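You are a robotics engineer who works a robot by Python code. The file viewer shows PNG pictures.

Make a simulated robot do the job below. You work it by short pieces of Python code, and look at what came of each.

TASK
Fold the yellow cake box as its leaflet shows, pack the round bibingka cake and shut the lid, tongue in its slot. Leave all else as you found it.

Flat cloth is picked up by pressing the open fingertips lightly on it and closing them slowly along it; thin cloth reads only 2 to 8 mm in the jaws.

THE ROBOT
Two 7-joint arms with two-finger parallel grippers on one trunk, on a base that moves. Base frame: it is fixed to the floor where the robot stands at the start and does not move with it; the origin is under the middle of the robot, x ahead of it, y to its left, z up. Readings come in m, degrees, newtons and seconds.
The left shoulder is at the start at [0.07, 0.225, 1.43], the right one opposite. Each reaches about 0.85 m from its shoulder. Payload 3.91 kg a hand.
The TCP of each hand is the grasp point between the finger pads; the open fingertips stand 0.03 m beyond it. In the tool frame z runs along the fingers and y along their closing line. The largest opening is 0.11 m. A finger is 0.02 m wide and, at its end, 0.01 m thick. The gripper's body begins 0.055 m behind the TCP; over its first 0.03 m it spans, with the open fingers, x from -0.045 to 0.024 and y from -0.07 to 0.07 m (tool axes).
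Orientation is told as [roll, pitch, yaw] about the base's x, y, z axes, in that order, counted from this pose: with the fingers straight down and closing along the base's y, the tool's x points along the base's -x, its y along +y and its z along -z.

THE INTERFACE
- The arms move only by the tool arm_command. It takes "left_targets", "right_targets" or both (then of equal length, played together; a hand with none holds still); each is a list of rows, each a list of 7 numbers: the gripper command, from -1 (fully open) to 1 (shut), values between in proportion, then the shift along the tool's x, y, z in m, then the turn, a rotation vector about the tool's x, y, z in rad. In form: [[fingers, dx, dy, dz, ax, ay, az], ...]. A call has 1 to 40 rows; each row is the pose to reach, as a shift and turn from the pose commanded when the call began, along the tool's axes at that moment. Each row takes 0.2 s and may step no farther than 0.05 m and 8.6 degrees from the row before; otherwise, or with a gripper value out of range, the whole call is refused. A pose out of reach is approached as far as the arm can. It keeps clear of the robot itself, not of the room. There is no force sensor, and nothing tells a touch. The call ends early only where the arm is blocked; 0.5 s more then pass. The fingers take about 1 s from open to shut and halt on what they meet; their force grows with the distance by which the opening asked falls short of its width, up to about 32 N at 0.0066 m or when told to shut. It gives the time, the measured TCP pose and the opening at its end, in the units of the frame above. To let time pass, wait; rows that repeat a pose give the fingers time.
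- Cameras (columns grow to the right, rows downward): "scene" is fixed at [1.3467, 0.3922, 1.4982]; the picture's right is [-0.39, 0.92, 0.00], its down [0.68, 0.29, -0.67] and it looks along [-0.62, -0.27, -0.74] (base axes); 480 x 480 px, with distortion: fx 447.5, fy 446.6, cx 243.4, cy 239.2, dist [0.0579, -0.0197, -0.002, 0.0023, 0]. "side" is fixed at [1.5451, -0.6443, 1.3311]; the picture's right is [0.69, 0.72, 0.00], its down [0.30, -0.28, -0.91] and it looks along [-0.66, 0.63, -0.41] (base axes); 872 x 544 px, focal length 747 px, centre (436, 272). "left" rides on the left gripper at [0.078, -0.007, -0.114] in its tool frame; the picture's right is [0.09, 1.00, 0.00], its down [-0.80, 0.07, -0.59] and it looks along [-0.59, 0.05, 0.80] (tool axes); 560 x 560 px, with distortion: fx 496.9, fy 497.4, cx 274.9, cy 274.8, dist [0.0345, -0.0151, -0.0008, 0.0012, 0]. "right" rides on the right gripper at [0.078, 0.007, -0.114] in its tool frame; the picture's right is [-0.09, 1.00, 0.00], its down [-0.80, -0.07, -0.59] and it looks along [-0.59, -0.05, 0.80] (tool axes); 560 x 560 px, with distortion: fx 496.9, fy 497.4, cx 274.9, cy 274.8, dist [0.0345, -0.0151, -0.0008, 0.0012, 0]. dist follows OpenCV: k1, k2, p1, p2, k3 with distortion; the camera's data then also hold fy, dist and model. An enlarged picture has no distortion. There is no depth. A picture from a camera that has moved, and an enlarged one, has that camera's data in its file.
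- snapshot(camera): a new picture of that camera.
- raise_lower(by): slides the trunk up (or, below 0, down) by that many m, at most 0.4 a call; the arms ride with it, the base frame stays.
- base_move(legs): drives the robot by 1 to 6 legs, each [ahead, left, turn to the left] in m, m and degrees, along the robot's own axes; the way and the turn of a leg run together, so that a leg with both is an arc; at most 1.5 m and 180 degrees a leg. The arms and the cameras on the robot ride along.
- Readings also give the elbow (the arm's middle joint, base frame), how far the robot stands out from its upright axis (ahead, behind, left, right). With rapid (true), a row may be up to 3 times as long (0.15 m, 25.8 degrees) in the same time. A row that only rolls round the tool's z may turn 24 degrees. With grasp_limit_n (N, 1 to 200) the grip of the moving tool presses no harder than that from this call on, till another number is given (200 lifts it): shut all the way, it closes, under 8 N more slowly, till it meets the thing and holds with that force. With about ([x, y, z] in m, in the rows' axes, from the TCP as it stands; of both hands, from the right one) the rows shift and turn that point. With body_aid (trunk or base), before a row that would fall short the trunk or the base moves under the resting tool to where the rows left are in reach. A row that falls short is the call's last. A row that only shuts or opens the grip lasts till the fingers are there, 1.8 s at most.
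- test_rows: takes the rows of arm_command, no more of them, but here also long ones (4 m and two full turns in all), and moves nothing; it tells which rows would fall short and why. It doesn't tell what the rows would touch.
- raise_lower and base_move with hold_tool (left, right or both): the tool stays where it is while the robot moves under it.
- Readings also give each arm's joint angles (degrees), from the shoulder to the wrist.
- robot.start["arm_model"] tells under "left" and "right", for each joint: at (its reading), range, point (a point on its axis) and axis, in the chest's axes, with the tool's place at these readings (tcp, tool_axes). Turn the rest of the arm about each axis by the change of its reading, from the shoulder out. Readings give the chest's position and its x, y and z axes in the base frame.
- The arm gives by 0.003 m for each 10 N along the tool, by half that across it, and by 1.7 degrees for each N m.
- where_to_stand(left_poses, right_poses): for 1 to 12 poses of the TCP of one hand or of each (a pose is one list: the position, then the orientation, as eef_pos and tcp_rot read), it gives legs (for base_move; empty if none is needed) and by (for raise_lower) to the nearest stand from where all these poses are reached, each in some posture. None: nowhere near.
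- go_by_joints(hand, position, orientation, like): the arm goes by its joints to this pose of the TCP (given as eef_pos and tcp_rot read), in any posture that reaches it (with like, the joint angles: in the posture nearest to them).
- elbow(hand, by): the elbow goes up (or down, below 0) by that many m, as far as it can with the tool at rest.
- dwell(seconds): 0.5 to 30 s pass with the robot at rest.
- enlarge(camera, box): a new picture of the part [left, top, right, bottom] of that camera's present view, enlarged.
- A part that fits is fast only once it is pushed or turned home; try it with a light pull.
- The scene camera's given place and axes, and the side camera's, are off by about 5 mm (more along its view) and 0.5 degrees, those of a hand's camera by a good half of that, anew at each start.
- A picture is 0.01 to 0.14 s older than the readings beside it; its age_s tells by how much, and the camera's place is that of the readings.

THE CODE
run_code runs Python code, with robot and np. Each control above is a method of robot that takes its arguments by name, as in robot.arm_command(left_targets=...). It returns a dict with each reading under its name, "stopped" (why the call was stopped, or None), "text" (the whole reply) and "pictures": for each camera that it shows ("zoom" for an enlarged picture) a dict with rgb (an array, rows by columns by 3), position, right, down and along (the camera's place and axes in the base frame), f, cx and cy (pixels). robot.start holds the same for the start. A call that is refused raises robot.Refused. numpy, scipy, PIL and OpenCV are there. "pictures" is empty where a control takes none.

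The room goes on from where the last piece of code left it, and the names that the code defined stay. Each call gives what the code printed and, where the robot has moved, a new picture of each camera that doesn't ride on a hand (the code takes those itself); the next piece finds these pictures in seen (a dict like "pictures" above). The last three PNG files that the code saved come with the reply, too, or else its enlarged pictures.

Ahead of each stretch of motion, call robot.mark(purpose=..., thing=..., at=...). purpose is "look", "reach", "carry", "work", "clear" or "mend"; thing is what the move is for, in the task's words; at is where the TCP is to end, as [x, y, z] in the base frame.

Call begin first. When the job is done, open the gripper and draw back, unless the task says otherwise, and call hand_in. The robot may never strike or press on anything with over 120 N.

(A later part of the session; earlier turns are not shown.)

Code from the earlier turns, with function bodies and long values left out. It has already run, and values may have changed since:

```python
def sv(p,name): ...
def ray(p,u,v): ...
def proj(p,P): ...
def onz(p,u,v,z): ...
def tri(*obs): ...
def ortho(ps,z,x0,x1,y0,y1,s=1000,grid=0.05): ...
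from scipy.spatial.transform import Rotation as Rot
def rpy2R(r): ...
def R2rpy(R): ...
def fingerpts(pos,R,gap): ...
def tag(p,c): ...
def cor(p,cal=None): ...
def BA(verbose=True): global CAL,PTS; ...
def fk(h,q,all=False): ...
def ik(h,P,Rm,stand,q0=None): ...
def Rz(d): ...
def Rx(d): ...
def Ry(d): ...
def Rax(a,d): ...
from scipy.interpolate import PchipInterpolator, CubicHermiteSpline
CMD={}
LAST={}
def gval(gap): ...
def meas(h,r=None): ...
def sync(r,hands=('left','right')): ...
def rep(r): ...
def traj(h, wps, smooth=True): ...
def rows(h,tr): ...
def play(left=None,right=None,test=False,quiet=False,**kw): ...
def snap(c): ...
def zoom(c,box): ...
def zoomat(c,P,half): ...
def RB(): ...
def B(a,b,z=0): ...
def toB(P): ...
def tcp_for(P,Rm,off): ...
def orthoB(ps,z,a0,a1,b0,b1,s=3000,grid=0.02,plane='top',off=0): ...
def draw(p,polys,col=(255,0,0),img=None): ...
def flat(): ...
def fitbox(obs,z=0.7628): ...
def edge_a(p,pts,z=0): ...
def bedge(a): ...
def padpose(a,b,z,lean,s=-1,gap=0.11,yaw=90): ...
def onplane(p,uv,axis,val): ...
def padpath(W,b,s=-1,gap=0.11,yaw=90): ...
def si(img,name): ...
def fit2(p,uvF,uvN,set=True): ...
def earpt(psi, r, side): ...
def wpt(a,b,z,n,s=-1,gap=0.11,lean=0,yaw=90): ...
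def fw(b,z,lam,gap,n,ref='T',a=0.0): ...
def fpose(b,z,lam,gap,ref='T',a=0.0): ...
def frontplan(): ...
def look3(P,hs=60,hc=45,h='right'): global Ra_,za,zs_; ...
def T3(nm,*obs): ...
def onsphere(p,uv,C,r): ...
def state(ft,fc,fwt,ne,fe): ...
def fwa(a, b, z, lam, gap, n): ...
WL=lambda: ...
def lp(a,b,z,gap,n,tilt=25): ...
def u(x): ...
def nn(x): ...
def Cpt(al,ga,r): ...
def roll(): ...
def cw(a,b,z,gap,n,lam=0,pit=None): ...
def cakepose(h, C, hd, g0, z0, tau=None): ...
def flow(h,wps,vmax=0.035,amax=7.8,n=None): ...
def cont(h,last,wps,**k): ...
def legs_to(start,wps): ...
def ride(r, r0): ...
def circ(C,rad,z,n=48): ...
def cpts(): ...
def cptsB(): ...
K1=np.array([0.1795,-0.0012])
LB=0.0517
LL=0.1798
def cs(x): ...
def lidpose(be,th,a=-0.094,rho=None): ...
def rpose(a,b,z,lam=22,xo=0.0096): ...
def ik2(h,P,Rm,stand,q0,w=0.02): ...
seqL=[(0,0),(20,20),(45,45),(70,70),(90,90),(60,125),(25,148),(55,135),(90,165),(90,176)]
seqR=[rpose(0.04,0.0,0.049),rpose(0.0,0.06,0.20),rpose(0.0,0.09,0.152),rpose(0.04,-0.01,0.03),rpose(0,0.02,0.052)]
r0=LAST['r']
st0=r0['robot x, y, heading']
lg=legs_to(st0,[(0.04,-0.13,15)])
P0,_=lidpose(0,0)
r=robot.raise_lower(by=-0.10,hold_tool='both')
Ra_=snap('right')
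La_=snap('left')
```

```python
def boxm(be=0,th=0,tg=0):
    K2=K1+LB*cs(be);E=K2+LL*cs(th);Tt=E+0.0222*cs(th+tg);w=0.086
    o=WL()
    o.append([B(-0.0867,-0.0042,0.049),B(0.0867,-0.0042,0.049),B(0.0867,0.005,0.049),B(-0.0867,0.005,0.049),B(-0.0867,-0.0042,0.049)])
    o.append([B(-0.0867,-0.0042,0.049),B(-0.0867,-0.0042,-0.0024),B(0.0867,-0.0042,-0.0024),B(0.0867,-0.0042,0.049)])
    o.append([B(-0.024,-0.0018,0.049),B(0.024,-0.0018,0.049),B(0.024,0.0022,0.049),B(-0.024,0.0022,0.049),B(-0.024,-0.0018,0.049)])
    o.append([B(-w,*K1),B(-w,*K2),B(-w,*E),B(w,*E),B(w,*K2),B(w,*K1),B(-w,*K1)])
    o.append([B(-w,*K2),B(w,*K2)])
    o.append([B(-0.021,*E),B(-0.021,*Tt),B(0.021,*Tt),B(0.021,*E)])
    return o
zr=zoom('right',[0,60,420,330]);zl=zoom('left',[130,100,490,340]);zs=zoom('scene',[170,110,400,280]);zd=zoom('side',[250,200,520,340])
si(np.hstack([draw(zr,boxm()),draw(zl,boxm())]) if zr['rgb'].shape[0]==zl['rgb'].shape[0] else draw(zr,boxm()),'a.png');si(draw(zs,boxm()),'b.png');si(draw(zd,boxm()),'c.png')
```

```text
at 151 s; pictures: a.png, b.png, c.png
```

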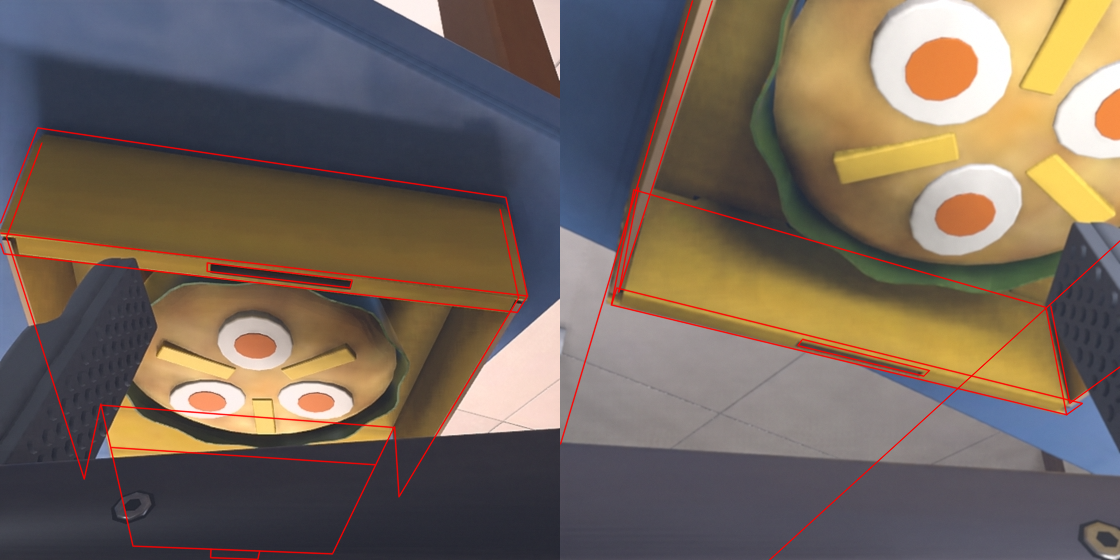

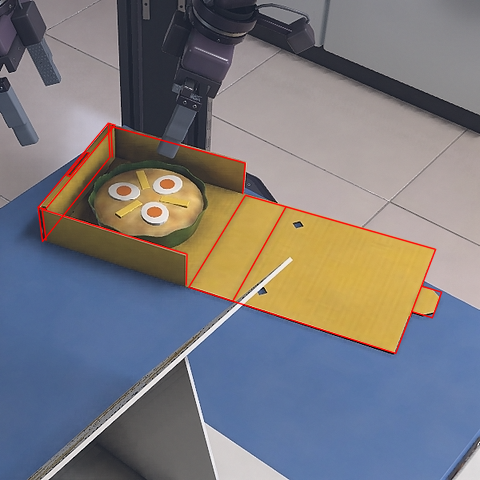

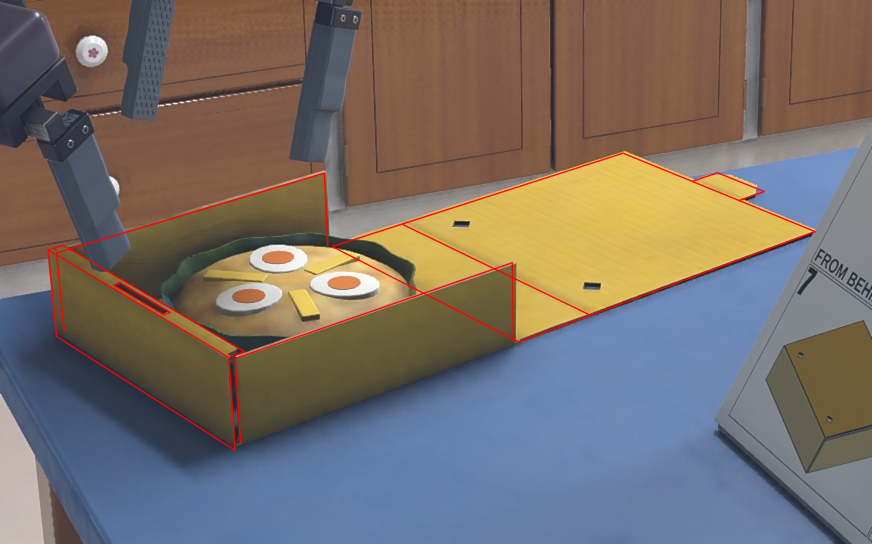

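```python
r=LAST['r'];cp=np.array(r['chest position']);hd=r['robot x, y, heading'][2];ST=(cp[0],cp[1],hd,cp[2])
def fkw(h,q):
    P,Rm=fk(h,q);u_,_,vt=np.linalg.svd(Rm);return cp+Rz(hd)@P,Rz(hd)@u_@vt
qL=np.array(r['left_joint angles']);print(fkw('left',qL)[0],meas('left',r)[0])
Ppre,Rpre=lidpose(0,0,a=-0.135)
qT,e,_,_=ik2('left',Ppre,Rpre,ST,[0,26,-8,58,-14,40,107]);print(qT.round(),e,Ppre)
print(np.degrees(Rot.from_matrix(Rpre@CMD['left'][1].T).as_rotvec()))
for s in np.linspace(0,1,11):
    P,Rm=fkw('left',qL+(qT-qL)*s);print(round(s,1),toB(P).round(3),'z',Rm[:,2].round(2),'x',Rm[:,0].round(2),'cam',toB(P+Rm@np.array([0.078,0,-0.114])).round(3))
```

```text
[0.5035 0.0697 0.8893] [0.5046 0.069  0.8848]
[-12.  28.  -0.  66. -12.  42. 109.] 0.0044370099636731 [0.446  0.3397 0.7616]
[-111.6486    7.6451  106.4963]
0.0 [-0.068  0.103  0.126] z [ 0.09 -0.33 -0.94] x [-0.23  0.91 -0.34] cam [-0.1    0.211  0.207]
0.1 [-0.054  0.077  0.121] z [ 0.14 -0.52 -0.85] x [-0.44  0.73 -0.52] cam [-0.108  0.191  0.177]
0.2 [-0.037  0.064  0.119] z [ 0.22 -0.66 -0.72] x [-0.61  0.49 -0.63] cam [-0.113  0.174  0.152]
0.3 [-0.019  0.064  0.117] z [ 0.33 -0.75 -0.58] x [-0.72  0.2  -0.66] cam [-0.116  0.161  0.131]
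0.4 [-0.003  0.08   0.112] z [ 0.46 -0.77 -0.44] x [-0.77 -0.1  -0.63] cam [-0.118  0.157  0.113]
0.5 [0.007 0.11  0.103] z [ 0.59 -0.74 -0.31] x [-0.75 -0.38 -0.54] cam [-0.121  0.161  0.096]
0.6 [0.007 0.152 0.088] z [ 0.73 -0.66 -0.2 ] x [-0.67 -0.61 -0.42] cam [-0.128  0.175  0.078]
0.7 [-0.005  0.203  0.068] z [ 0.84 -0.53 -0.12] x [-0.54 -0.79 -0.29] cam [-0.143  0.197  0.059]
0.8 [-0.032  0.26   0.044] z [ 0.93 -0.37 -0.06] x [-0.38 -0.91 -0.17] cam [-0.166  0.226  0.038]
0.9 [-0.076  0.317  0.02 ] z [ 0.98 -0.2  -0.03] x [-0.2  -0.98 -0.07] cam [-0.202  0.259  0.018]
1.0 [-0.135  0.371 -0.001] z [ 1.   -0.03 -0.  ] x [-0.03 -1.    0.  ] cam [-0.249  0.293 -0.001]
at 151 s; pictures: none, as the robot has not moved
```

```python
Rs_=CMD['left'][1];rv=Rot.from_matrix(Rpre@Rs_.T).as_rotvec()
Rh=lambda s:Rot.from_rotvec(rv*s).as_matrix()@Rs_
TL=flow('left',[(B(-0.118,0.235,0.095),Rh(0.5),0.075,10),(Ppre,Rpre,0.04,10)],amax=8.0)
Pr,Rr=rpose(0,0.0,0.049+0.012)
TR=flow('right',[(Pr+np.array([0,-0.012,0.02]),Rr,0.08,6),(Pr,Rr,0.07,4)],n=12)
print(len(TL))
for p_,Rm,g in TL[::3]: print(toB(p_).round(3),Rm[:,2].round(2),[toB(p_+Rm@np.array([0,s*(g/2+0.01),0.03])).round(3) for s in(1,-1)])
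t=play(TL,TR,test=True)
if 'every row' in t['text']:
    robot.mark(purpose='reach',thing='lid of the cake box',at=[float(v) for v in Ppre])
    r=play(TL,TR)
    Ra_=snap('right');La_=snap('left');si(np.hstack([draw(La_,boxm()),draw(Ra_,boxm())]),'a.png')
```

```text
21
[-0.07   0.109  0.122] [ 0.1  -0.37 -0.92] [array([-0.006,  0.119,  0.093]), array([-0.128,  0.077,  0.095])]
[-0.088  0.147  0.116] [ 0.21 -0.58 -0.79] [array([-0.032,  0.162,  0.083]), array([-0.13 ,  0.098,  0.101])]
[-0.105  0.188  0.107] [ 0.38 -0.7  -0.6 ] [array([-0.058,  0.204,  0.071]), array([-0.127,  0.131,  0.108])]
[-0.117  0.23   0.097] [ 0.58 -0.71 -0.39] [array([-0.078,  0.242,  0.058]), array([-0.12 ,  0.175,  0.112])]
[-0.124  0.271  0.077] [ 0.77 -0.61 -0.2 ] [array([-0.09 ,  0.279,  0.038]), array([-0.11 ,  0.228,  0.104])]
[-0.129  0.314  0.047] [ 0.91 -0.4  -0.06] [array([-0.098,  0.317,  0.011]), array([-0.105,  0.289,  0.079])]
[-0.134  0.356  0.013] [ 0.99 -0.14 -0.  ] [array([-0.104,  0.356, -0.019]), array([-0.104,  0.349,  0.044])]
TEST every row is in reach
t 156.1 stopped None base [0.0588, -0.1468, 14.8] chest z 1.2398
  left [0.4487 0.3401 0.7614] [-90.1, -0.1, 87.8] gap 0.0397 dev mm [ 2.7  0.4 -0.2] deg [ 0.1 -0.1 -0.2] q [-13, 28, 0, 67, -12, 42, 109]
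  right [ 0.5685 -0.0371  0.8538] [0.4, -21.9, 88.0] gap 0.0704 dev mm [ 0.6  1.2 -1.4] deg [-0.1  0.4  0.1] q [59, 27, -71, 82, -69, -17, 59]
  | left joints allow a turn about the tool's z of: [350.0, -120.0]
  | right joints allow a turn about the tool's z of: [120.0, -270.0]
code18:7: RuntimeWarning: invalid value encountered in cast
  uv=proj(cor(p),np.array(pl_));cv2.polylines(img,[np.round(uv*16).astype(np.int32)],False,col,1,cv2.LINE_AA,4)
at 156 s; pictures: scene, side, a.png
```

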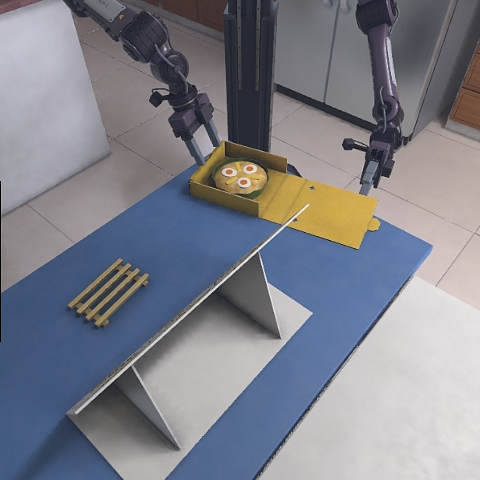

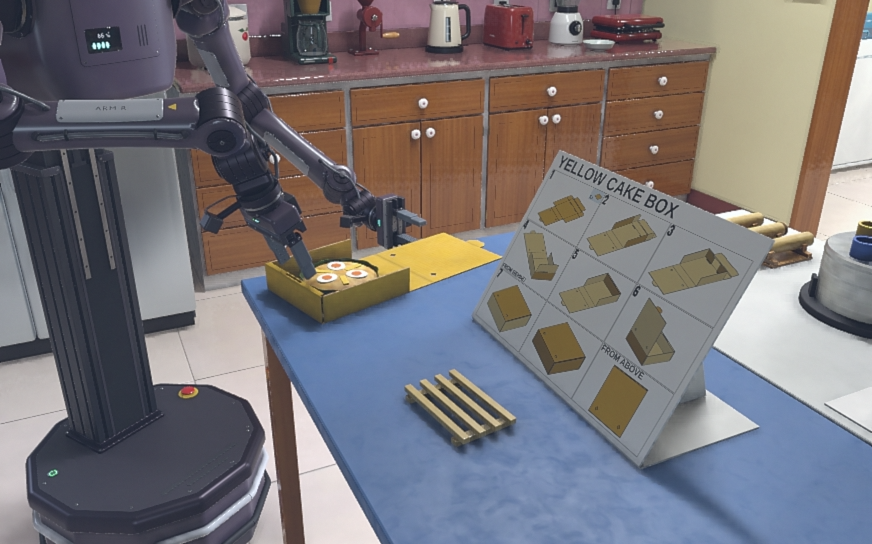

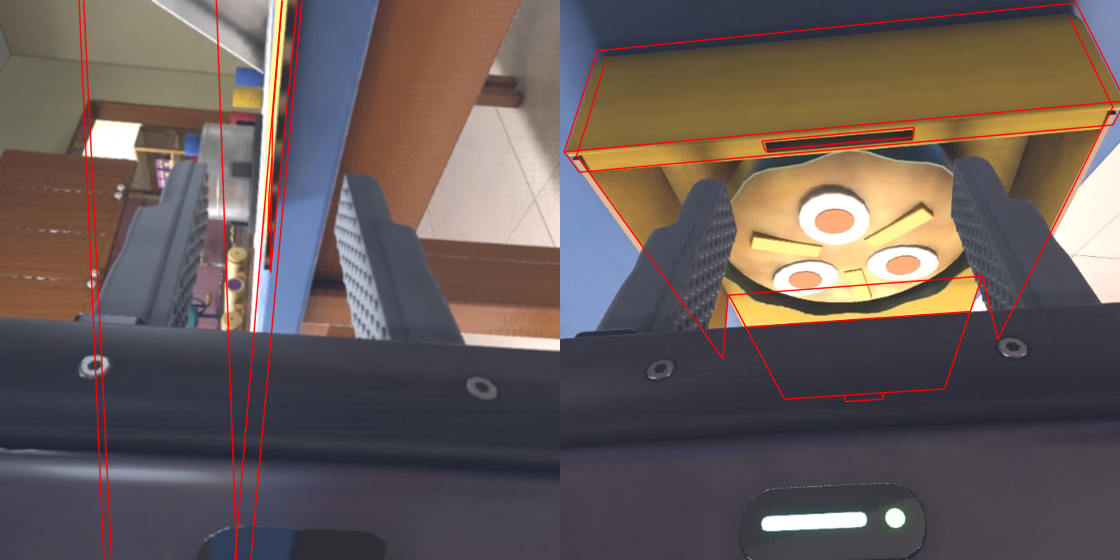

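```python
AL=-0.0965
Pl,Rl0=lidpose(0,0,a=AL);Pl=Pl+np.array([0,0,0.0008])
TL=traj('left',[(Pl,Rl0,0.018,5),(None,None,0.0,1)])
Pr,Rr=rpose(-0.0005,-0.0008,0.049-0.0018)
TR=traj('right',[(Pr,Rr,0.07,5)])
robot.mark(purpose='reach',thing='lid of the cake box',at=[float(v) for v in Pl])
r=play(TL,TR)
look3(B(0,0.2,0.02),hs=90,hc=110,h='left')
Ra_=snap('right');si(draw(Ra_,boxm()[:5]),'c.png')
```

```text
t 157.9 stopped None base [0.0588, -0.1468, 14.8] chest z 1.2409
  left [0.4871 0.3376 0.7609] [-90.1, 0.0, 87.8] gap 0.0018 dev mm [ 2.6 -0.7 -1.5] deg [-0.  -0.1 -0.2] q [-6, 27, -2, 62, -13, 40, 108]
  right [ 0.5667 -0.0373  0.8426] [0.0, -22.1, 88.3] gap 0.0701 dev mm [-0.7  1.8  1.2] deg [ 0.1 -0.   0.3] q [58, 26, -71, 81, -67, -18, 57]
  | left joints allow a turn about the tool's z of: [360.0, -130.0]
  | right joints allow a turn about the tool's z of: [130.0, -270.0]
at 158 s; pictures: scene, side, b.png, a.png, c.png
```

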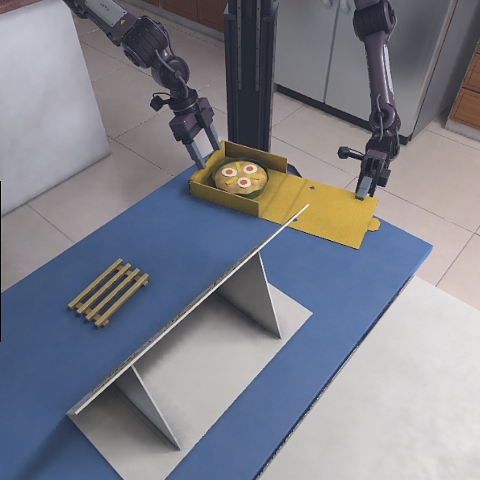

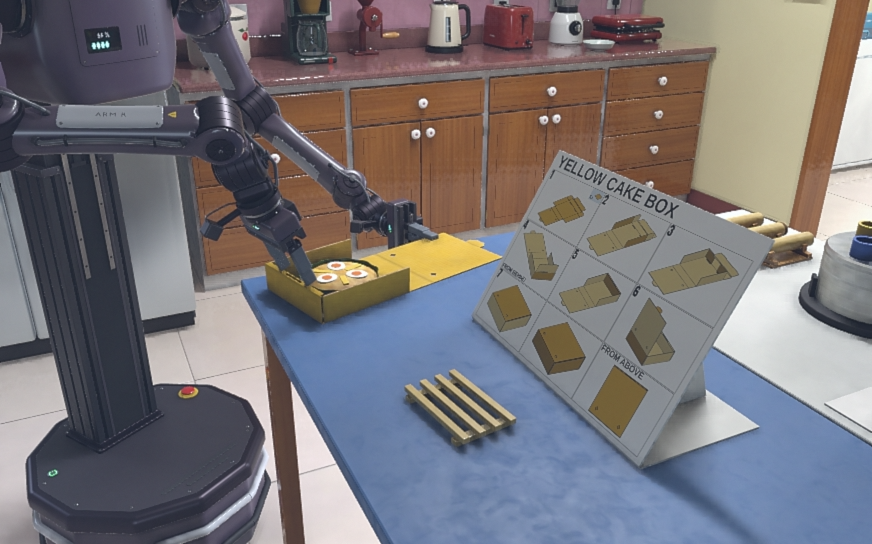

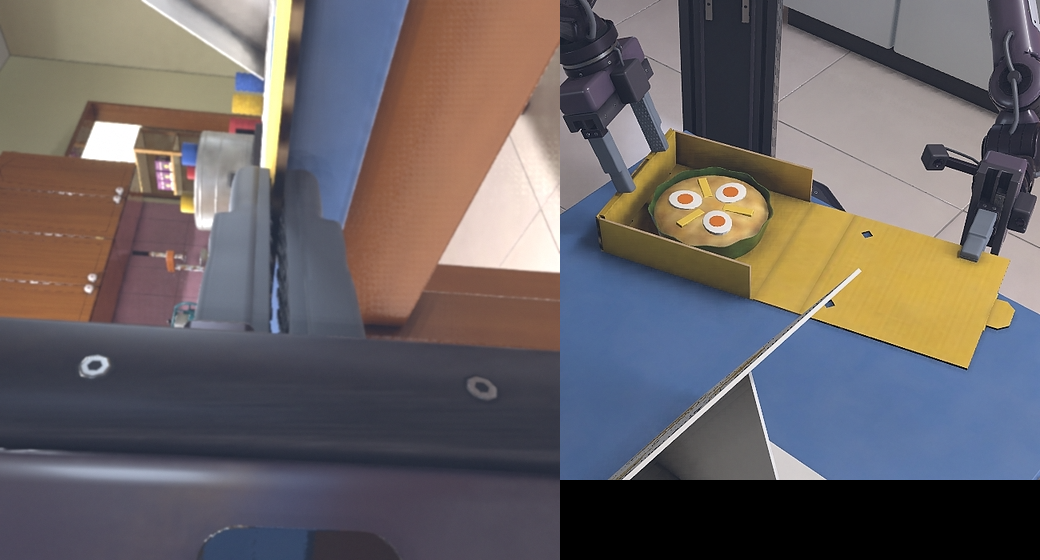

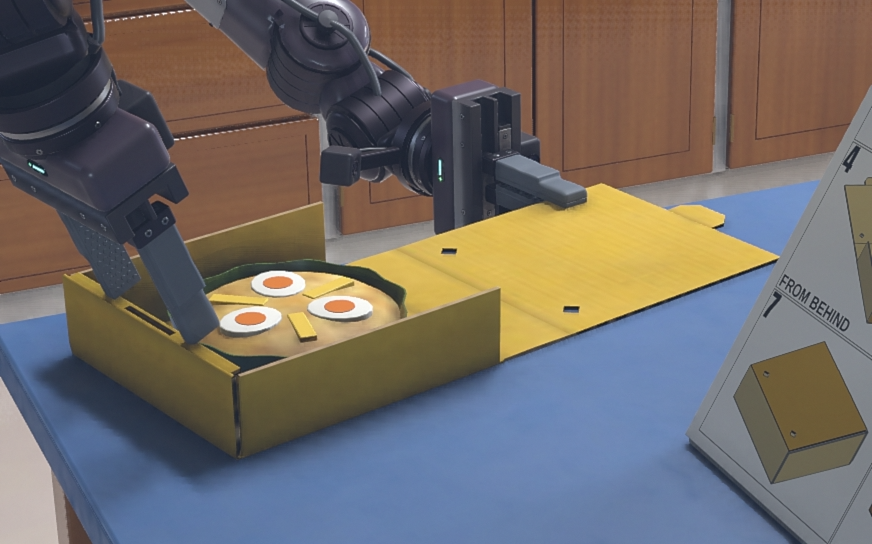

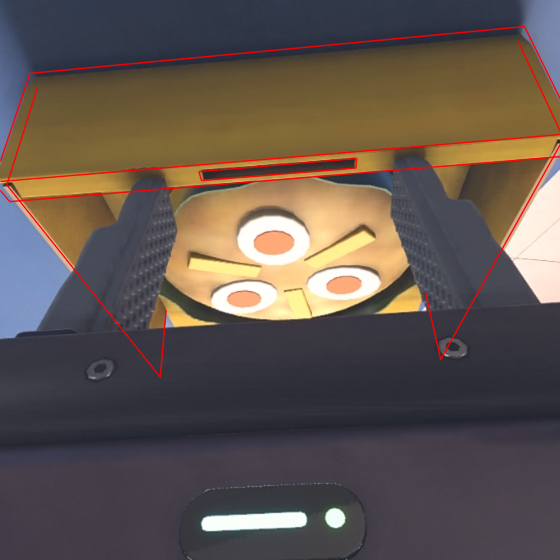

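```python
print(toB(meas('left',LAST['r'])[0]),toB(CMD['left'][0]))
RHO=0.1398;LID=[0.,0.]
def lidpath(wps,amax=7.5,vmax=0.03,n=None,off=(0,0,0),ease=True):
    X=np.array([LID]+[list(w) for w in wps],float)
    T=np.r_[0,np.cumsum(np.linalg.norm(np.diff(X,axis=0),axis=1))]
    Y=PchipInterpolator(T,X)(np.linspace(0,T[-1],600))
    ps=[lidpose(*y,a=AL) for y in Y]
    c=np.r_[0,np.cumsum([max(np.linalg.norm(ps[i+1][0]-ps[i][0])/vmax,abs(Y[i+1,1]-Y[i,1])/amax,abs(Y[i+1,0]-Y[i,0])/9.,1e-9) for i in range(599)])]
    m=n or int(np.ceil(c[-1]+1.6));v=np.ones(m)
    if m>=5: v[0]=0.45;v[1]=0.85;v[-1]=0.35;v[-2]=0.75
    s=np.cumsum(v)/v.sum()*c[-1];ix=[min(int(np.searchsorted(c,x-1e-9)),599) for x in s];ix[-1]=599
    return [(ps[i][0]+RB()@np.array(off),ps[i][1],0.0) for i in ix],Y[ix]
TL,Y=lidpath([(90,90)]);print(Y.round(1).tolist())
TR=traj('right',[(CMD['right'][0]+np.array([0,0,-0.0012]),None,None,1)])
t=play(TL,TR,test=True)
if 'every row' in t['text']:
    robot.mark(purpose='work',thing='back wall and lid of the cake box',at=[float(v) for v in TL[-1][0]])
    r=play(TL,TR);LID=[90.,90.]
    zs=zoomat('scene',B(0,0.13,0.09),90);zd=zoomat('side',B(0,0.12,0.11),110);Ra_=snap('right');La_=snap('left')
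    si(draw(zd,boxm(*LID)),'a.png');si(draw(zs,boxm(*LID)),'b.png');si(np.hstack([La_['rgb'],draw(Ra_,boxm(*LID))]),'c.png')
```

```text
[-0.0939  0.3705 -0.0019] [-0.0965  0.3712 -0.0004]
[[3.3, 3.3], [9.5, 9.5], [16.8, 16.8], [24.0, 24.0], [31.3, 31.3], [38.6, 38.6], [45.8, 45.8], [53.0, 53.0], [60.3, 60.3], [67.6, 67.6], [74.8, 74.8], [82.0, 82.0], [87.6, 87.6], [90.0, 90.0]]
TEST every row is in reach
t 161.1 stopped None base [0.0588, -0.1468, 14.8] chest z 1.2405
  left [0.478  0.1461 0.9541] [97.3, -89.6, -99.3] gap 0.0017 dev mm [ 0.2 -0.7  1. ] deg [ 0.4 -0.1  0. ] q [-25, 37, -20, 121, 19, 1, 22]
  right [ 0.5669 -0.0389  0.8435] [0.0, -22.2, 88.1] gap 0.0702 dev mm [-0.5  0.2  3.3] deg [ 0.2 -0.   0.1] q [58, 27, -71, 81, -67, -18, 57]
  | left joints allow a turn about the tool's z of: [210.0, -170.0]
  | right joints allow a turn about the tool's z of: [130.0, -270.0]
at 161 s; pictures: scene, side, a.png, b.png, c.png
```

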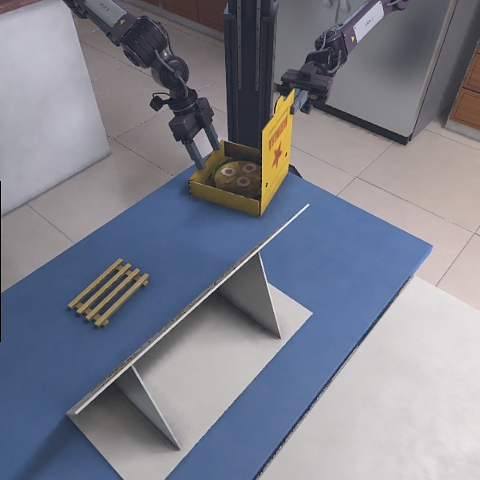

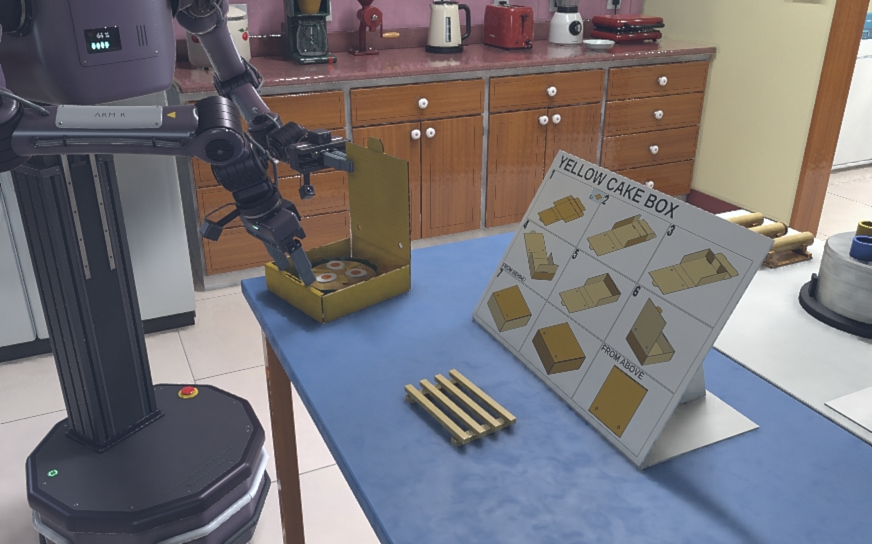

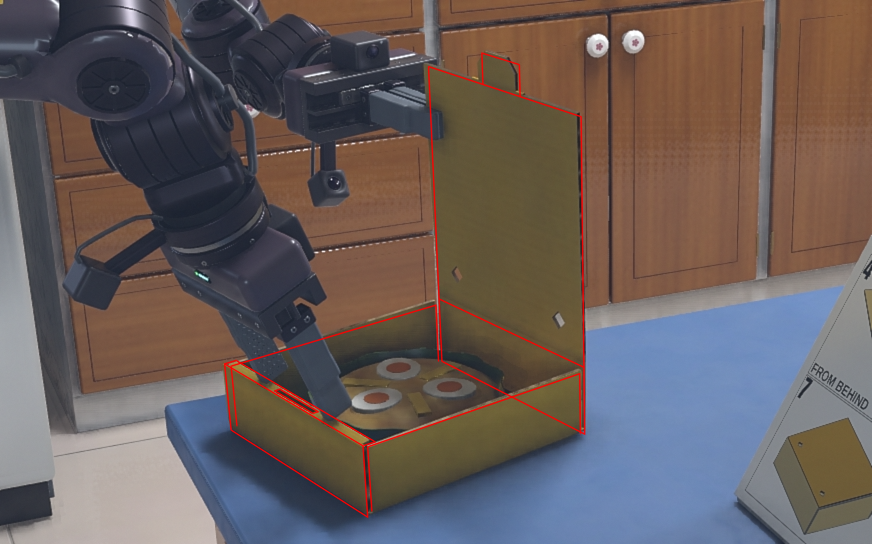

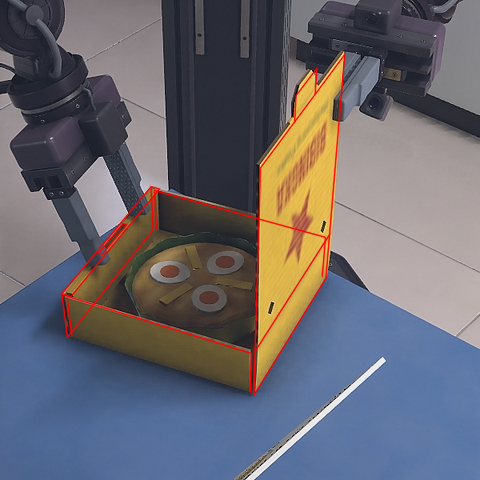

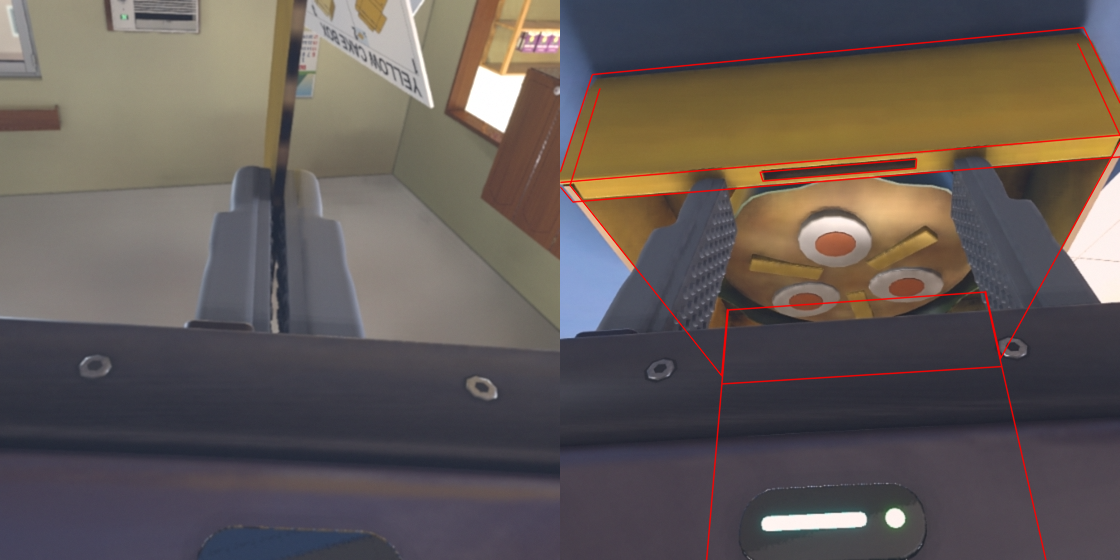

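```python
AL=-0.0948;RHO=0.1388
TL,Y=lidpath([(62,124),(26,148),(56,136)],amax=7.0,vmax=0.025)
def clr(be,th):
    K2=K1+LB*cs(be);d_=cs(th);c_=np.array([0.1765,0.0465])-K2
    return (d_[0]*c_[1]-d_[1]*c_[0])-0.0012
print([(round(a_),round(b_),round(clr(a_,b_)*1000,1)) for a_,b_ in Y])
t=play(TL,None,test=True)
```

```text
[(88, 93, np.float64(3.8)), (84, 99, np.float64(7.6)), (79, 106, np.float64(12.1)), (73, 113, np.float64(16.1)), (67, 120, np.float64(19.1)), (59, 127, np.float64(20.6)), (50, 133, np.float64(19.7)), (41, 139, np.float64(16.1)), (32, 144, np.float64(9.8)), (29, 147, np.float64(5.8)), (38, 144, np.float64(11.7)), (46, 140, np.float64(15.6)), (53, 137, np.float64(17.2)), (56, 136, np.float64(17.5))]
TEST every row is in reach
at 161 s; pictures: scene, side
```

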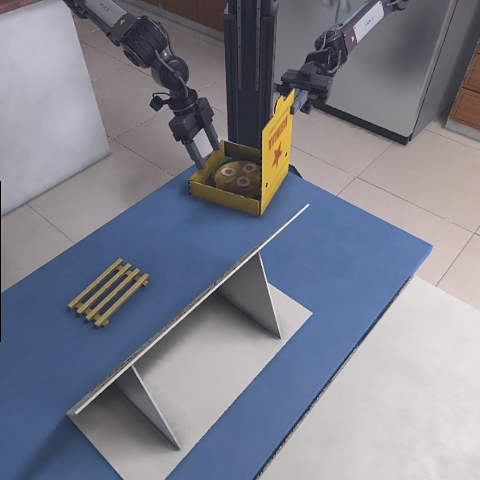

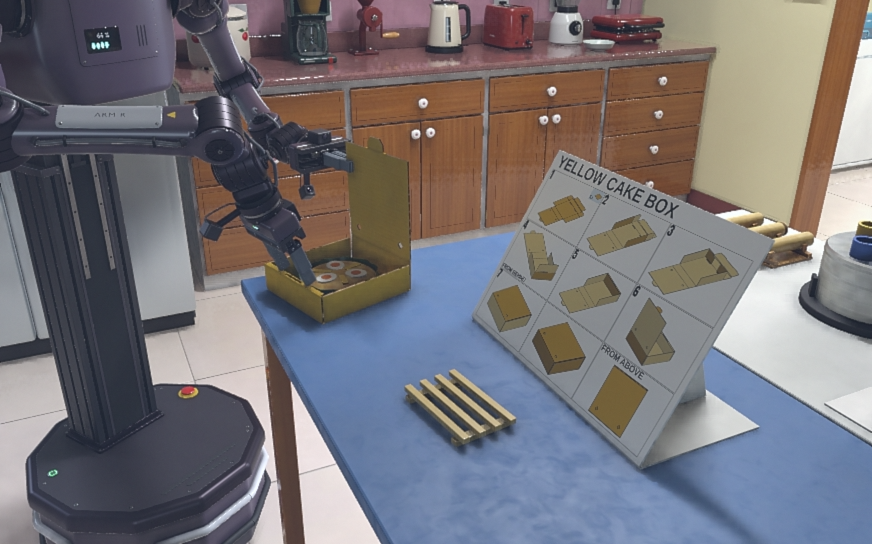

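```python
TL,Y=lidpath([(62,124),(26,148)],amax=7.0,vmax=0.025);print(len(TL),round(clr(26,148)*1000,1))
robot.mark(purpose='work',thing='lid of the cake box',at=[float(v) for v in TL[-1][0]])
r=play(TL,None);LID=[26.,148.]
def lk(tg=0,c=(0,0.12,0.07)):
    global zs,zd,Ra_,La_
    zs=zoomat('scene',B(*c),80);zd=zoomat('side',B(*c),90);Ra_=snap('right');La_=snap('left')
    si(draw(zd,boxm(*LID,tg)),'a.png');si(draw(zs,boxm(*LID,tg)),'b.png');si(np.hstack([La_['rgb'],draw(Ra_,boxm(*LID,tg))]),'c.png')
lk()
```

```text
11 3.8
t 163.7 stopped None base [0.0588, -0.1468, 14.8] chest z 1.2423
  left [0.476  0.0743 0.8593] [90.6, -31.3, -92.7] gap 0.0017 dev mm [-1.  -1.2  1.5] deg [ 0.7 -0.5 -0.4] q [-16, 30, -41, 103, 32, 11, -40]
  right [ 0.5676 -0.0384  0.8423] [0.0, -22.4, 87.8] gap 0.0702 dev mm [0.2 0.7 2.1] deg [ 0.4 -0.  -0.2] q [58, 27, -71, 81, -67, -18, 57]
  | left joints allow a turn about the tool's z of: [150.0, -230.0]
at 164 s; pictures: scene, side, a.png, b.png, c.png
```

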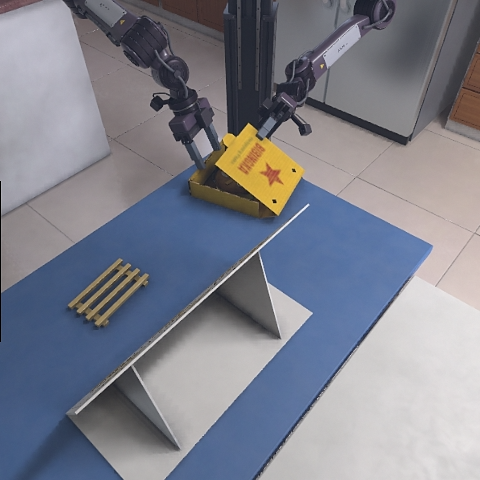

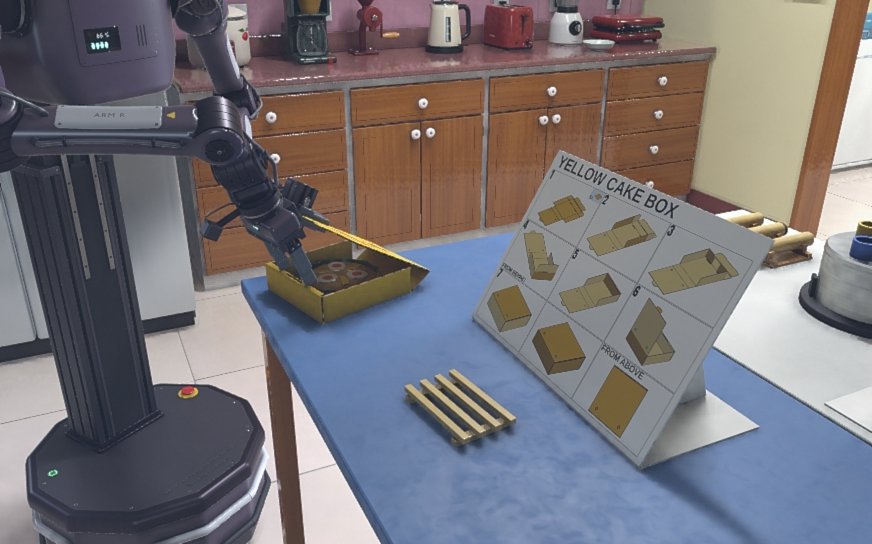

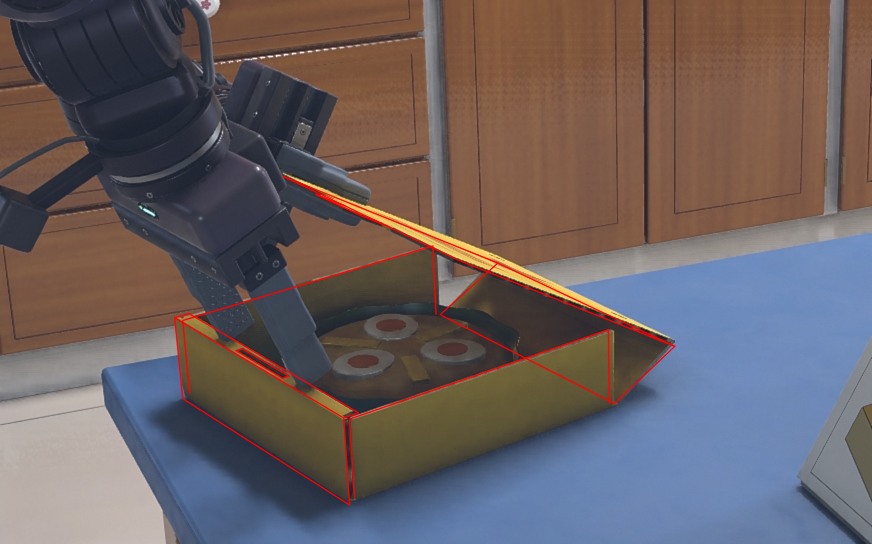

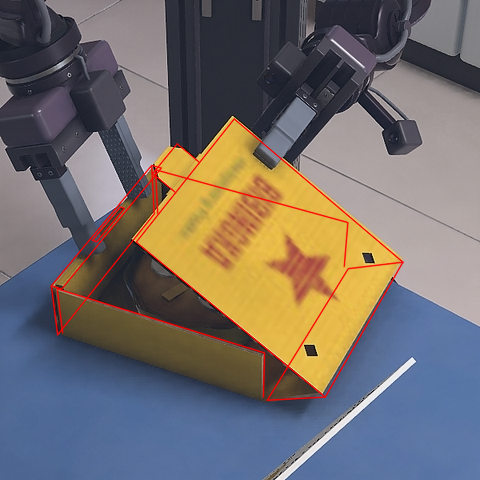

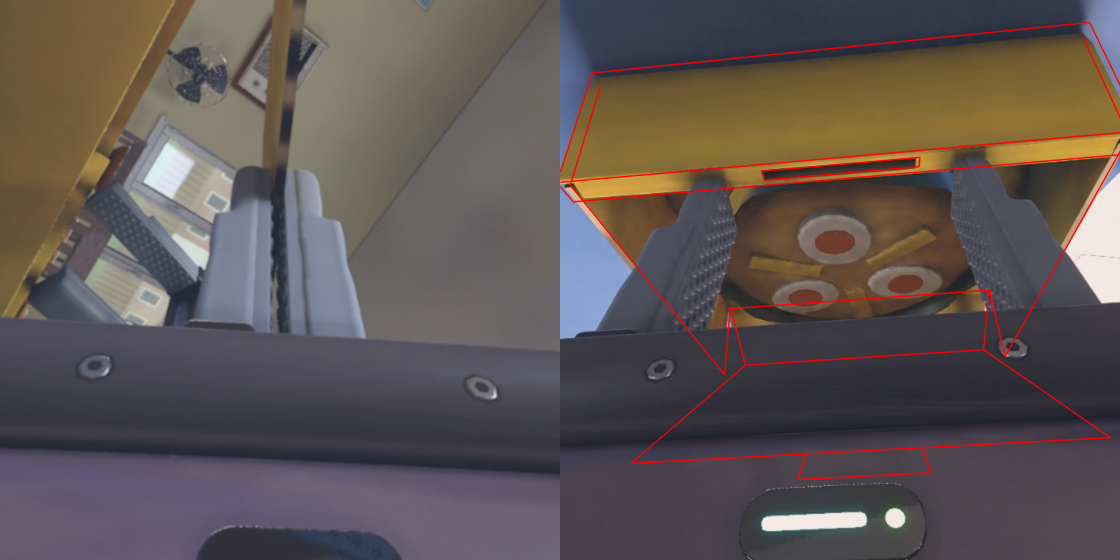

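```python
TL,Y=lidpath([(52,133)],amax=7.0,vmax=0.025);print(len(TL))
def Eof(be,th): return K1+LB*cs(be)+LL*cs(th)
E=Eof(52,133);print(E)
def c1pose(b,z,a=0.0,lam=22): return rpose(a,b,z,lam,0.0096)
def c2pose(b,z,a=0.0,lam=22): return rpose(a,b,z,lam,-0.0096)
st=E+0.016*cs(133)+0.012*cs(43)
hold=[tuple(CMD['right'])]*3
TR=hold+flow('right',[(c1pose(0.004,0.08)[0],None,0.065,3),(c1pose(0.028,0.185)[0],None,0.015,6),(c1pose(0.056,0.207)[0],None,0.0,2),(c1pose(*st)[0],None,0.0,3)],vmax=0.032)
for p_,Rm,g in TR: print(toB(p_+Rm@np.array([0.0096,0,0.03])).round(3),toB(p_+Rm@np.array([-0.0096,0,0.03])).round(3),round(g,3))
print('tongue tip',E+0.0222*cs(133))
t=play(TL,TR,test=True)
if 'every row' in t['text']:
    robot.mark(purpose='reach',thing='tongue of the lid',at=[float(v) for v in TR[-1][0]])
    r=play(TL,TR);LID=[52.,133.];lk(c=(0,0.1,0.11))
```

```text
5
[0.0887 0.171 ]
[-0.    -0.001  0.046] [-0.     0.017  0.053] 0.07
[-0.    -0.001  0.046] [-0.     0.017  0.053] 0.07
[-0.    -0.001  0.046] [-0.     0.017  0.053] 0.07
[-0.     0.001  0.059] [-0.     0.019  0.067] 0.068
[0.    0.005 0.083] [0.    0.022 0.091] 0.064
[0.    0.009 0.112] [0.    0.027 0.12 ] 0.054
[0.    0.014 0.141] [0.    0.032 0.148] 0.04
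[0.    0.021 0.169] [0.    0.039 0.176] 0.024
[0.    0.035 0.194] [0.    0.053 0.202] 0.009
[-0.     0.06   0.207] [-0.     0.078  0.214] 0.0
[0.    0.079 0.198] [0.    0.097 0.205] 0.0
[-0.     0.087  0.191] [0.    0.104 0.198] 0.0
tongue tip [0.0736 0.1873]
TEST every row is in reach
t 166.6 stopped None base [0.0588, -0.1468, 14.8] chest z 1.2417
  left [0.4769 0.0834 0.9043] [90.1, -47.1, -92.3] gap 0.002 dev mm [-0.4 -0.5  0.4] deg [-0.1 -0.1 -0.2] q [-18, 33, -37, 113, 30, 5, -26]
  right [0.5705 0.0488 0.984 ] [0.2, -21.9, 88.0] gap 0.0 dev mm [-0.4  0.6 -1.1] deg [-0.1  0.2  0.1] q [87, 14, -87, 78, -70, 0, 79]
  | left joints allow a turn about the tool's z of: [160.0, -220.0]
  | right joints allow a turn about the tool's z of: [100.0, -290.0]
at 167 s; pictures: scene, side, a.png, b.png, c.png
```

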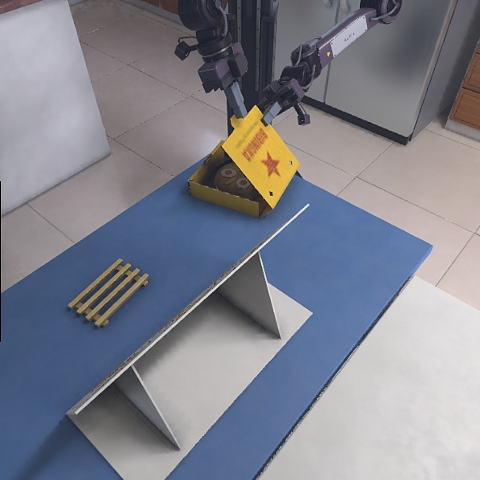

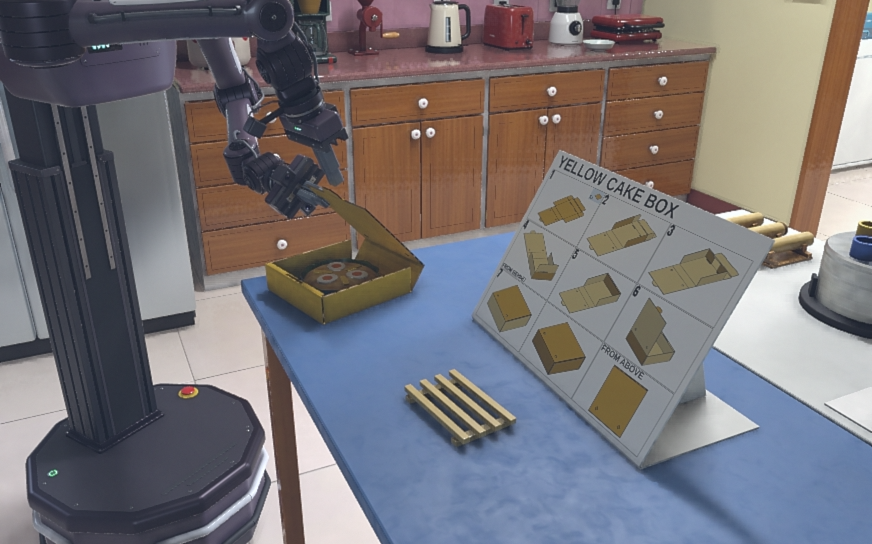

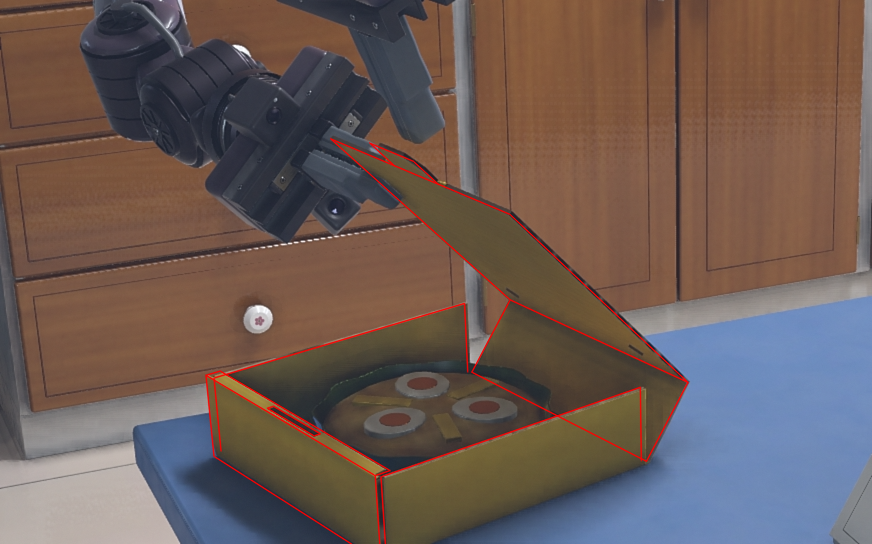

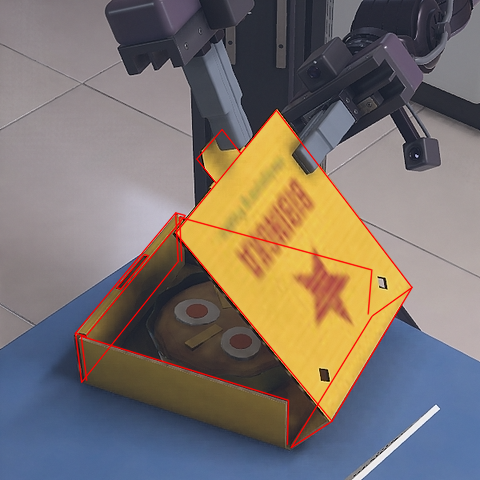

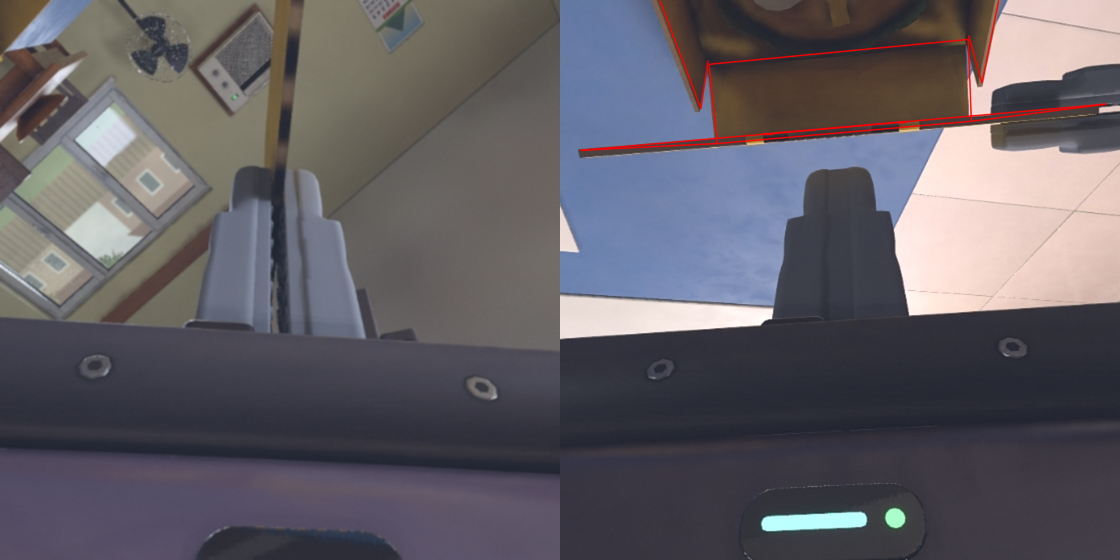

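```python
c=B(0,0.085,0.178)
z1=zoomat('side',c,35);z2=zoomat('scene',c,30);z3=zoom('right',[170,60,370,260])
def fing(h='right'):
    p_,Rm=meas(h,LAST['r']);return [[p_+Rm@np.array([x,y,0.03]) for x,y in[(0.0096,0.01),(-0.0096,0.01),(-0.0096,-0.01),(0.0096,-0.01),(0.0096,0.01)]]]
si(draw(z1,boxm(*LID)[5:]+fing()),'a.png');si(draw(z2,boxm(*LID)[5:]+fing()),'b.png');si(draw(z3,boxm(*LID)[5:]+fing()),'c.png')
print(toB(meas('left',LAST['r'])[0]),toB(lidpose(52,133)[0]))
```

```text
[-0.0952  0.1161  0.1415] [-0.094   0.1167  0.1411]
at 167 s; pictures: a.png, b.png, c.png
```

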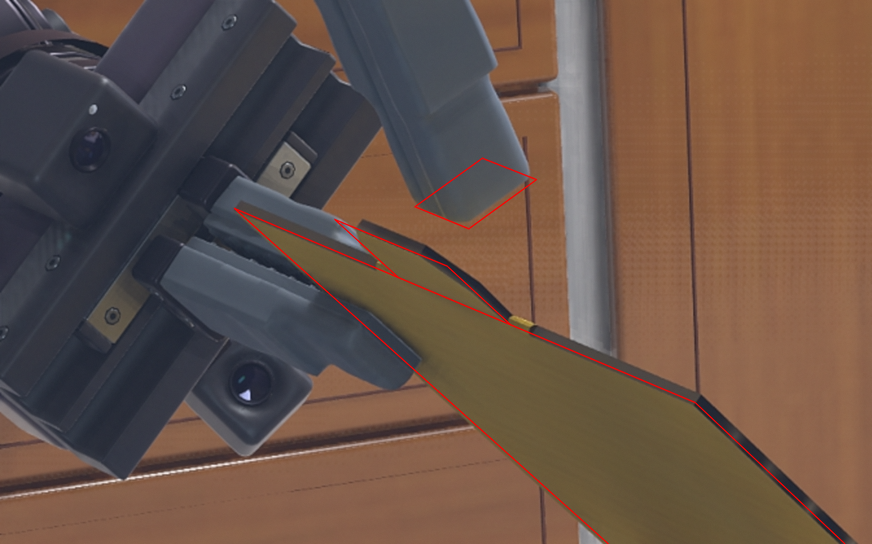

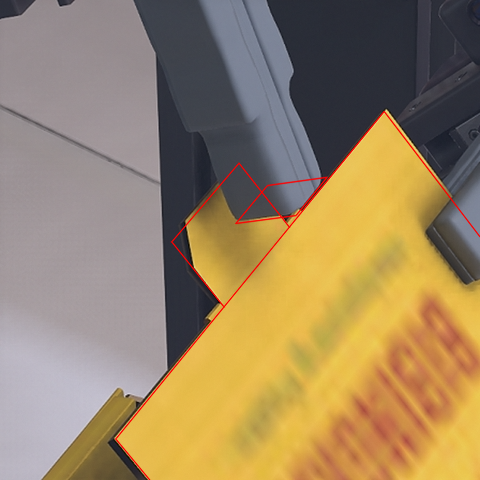

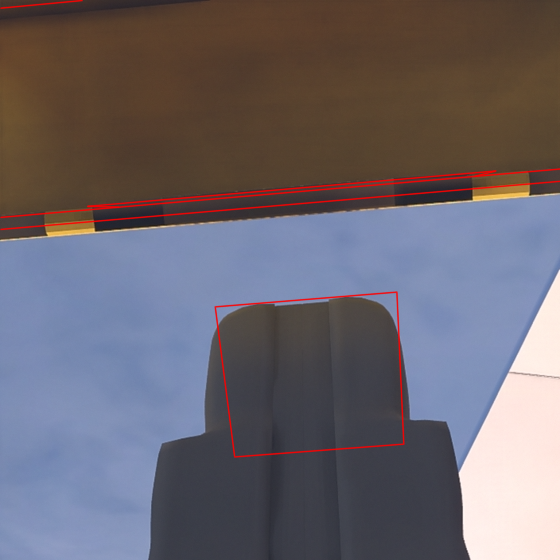

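```python
Ea=Eof(52,133)+np.array([-0.0003,0.0008]);dv=np.array([0.0004,-0.0004,0.0005])
def w1(ph,r_): return c1pose(*(Ea+r_*cs(ph)+0.0012*cs(ph-90)))[0]+dv
def w2(ph,r_): return c2pose(*(Ea+r_*cs(ph)+0.0012*cs(ph-90)))[0]+dv
pts=[w1(133,0.016),w1(158,0.016),w1(183,0.017),w2(203,0.005),w2(222,0.0125),w2(243,0.014),w2(258,0.014),w2(264,0.014)]
TR=[(p_,CMD['right'][1],0.0) for p_ in pts]
for p_,Rm,g in TR: print((toB(p_+Rm@np.array([0.0096,0,0.03]))[1:]-Ea).round(4),(toB(p_+Rm@np.array([-0.0096,0,0.03]))[1:]-Ea).round(4))
robot.mark(purpose='work',thing='tongue of the lid',at=[float(v) for v in TR[-1][0]])
r=play(None,TR)
def lt(tg):
    global z1,z2,z3
    c=B(0,*(Eof(*LID)+np.array([0,-0.008])))
    z1=zoomat('side',c,35);z2=zoomat('scene',c,30);z3=zoomat('right',c,130)
    m=[boxm(*LID,tg)[i] for i in(2,4,5,7)]
    si(draw(z1,m+fing()),'a.png');si(draw(z2,m+fing()),'b.png');si(draw(z3,m+fing()),'c.png')
lt(130)
```

```text
[-0.0104  0.013 ] [0.0074 0.0202]
[-0.0148  0.0076] [0.003  0.0148]
[-0.0174  0.0008] [0.0004 0.008 ]
[-0.0233 -0.0075] [-0.0055 -0.0003]
[-0.0283 -0.0142] [-0.0105 -0.007 ]
[-0.0256 -0.0186] [-0.0078 -0.0114]
[-0.0223 -0.0201] [-0.0045 -0.0129]
[-0.0208 -0.0205] [-0.003  -0.0133]
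t 168.4 stopped None base [0.0588, -0.1468, 14.8] chest z 1.2417
  left [0.4782 0.0857 0.904 ] [90.0, -47.3, -92.0] gap 0.002 dev mm [0.9 1.8 0.1] deg [-0.3  0.  -0. ] q [-18, 33, -37, 113, 30, 5, -26]
  right [0.5699 0.0287 0.9437] [0.2, -21.8, 88.0] gap 0.0 dev mm [-0.8 -0.5 -1.9] deg [-0.2  0.2  0.1] q [82, 18, -89, 80, -66, -2, 77]
  | right joints allow a turn about the tool's z of: [100.0, -280.0]
at 168 s; pictures: scene, side, a.png, b.png, c.png
```

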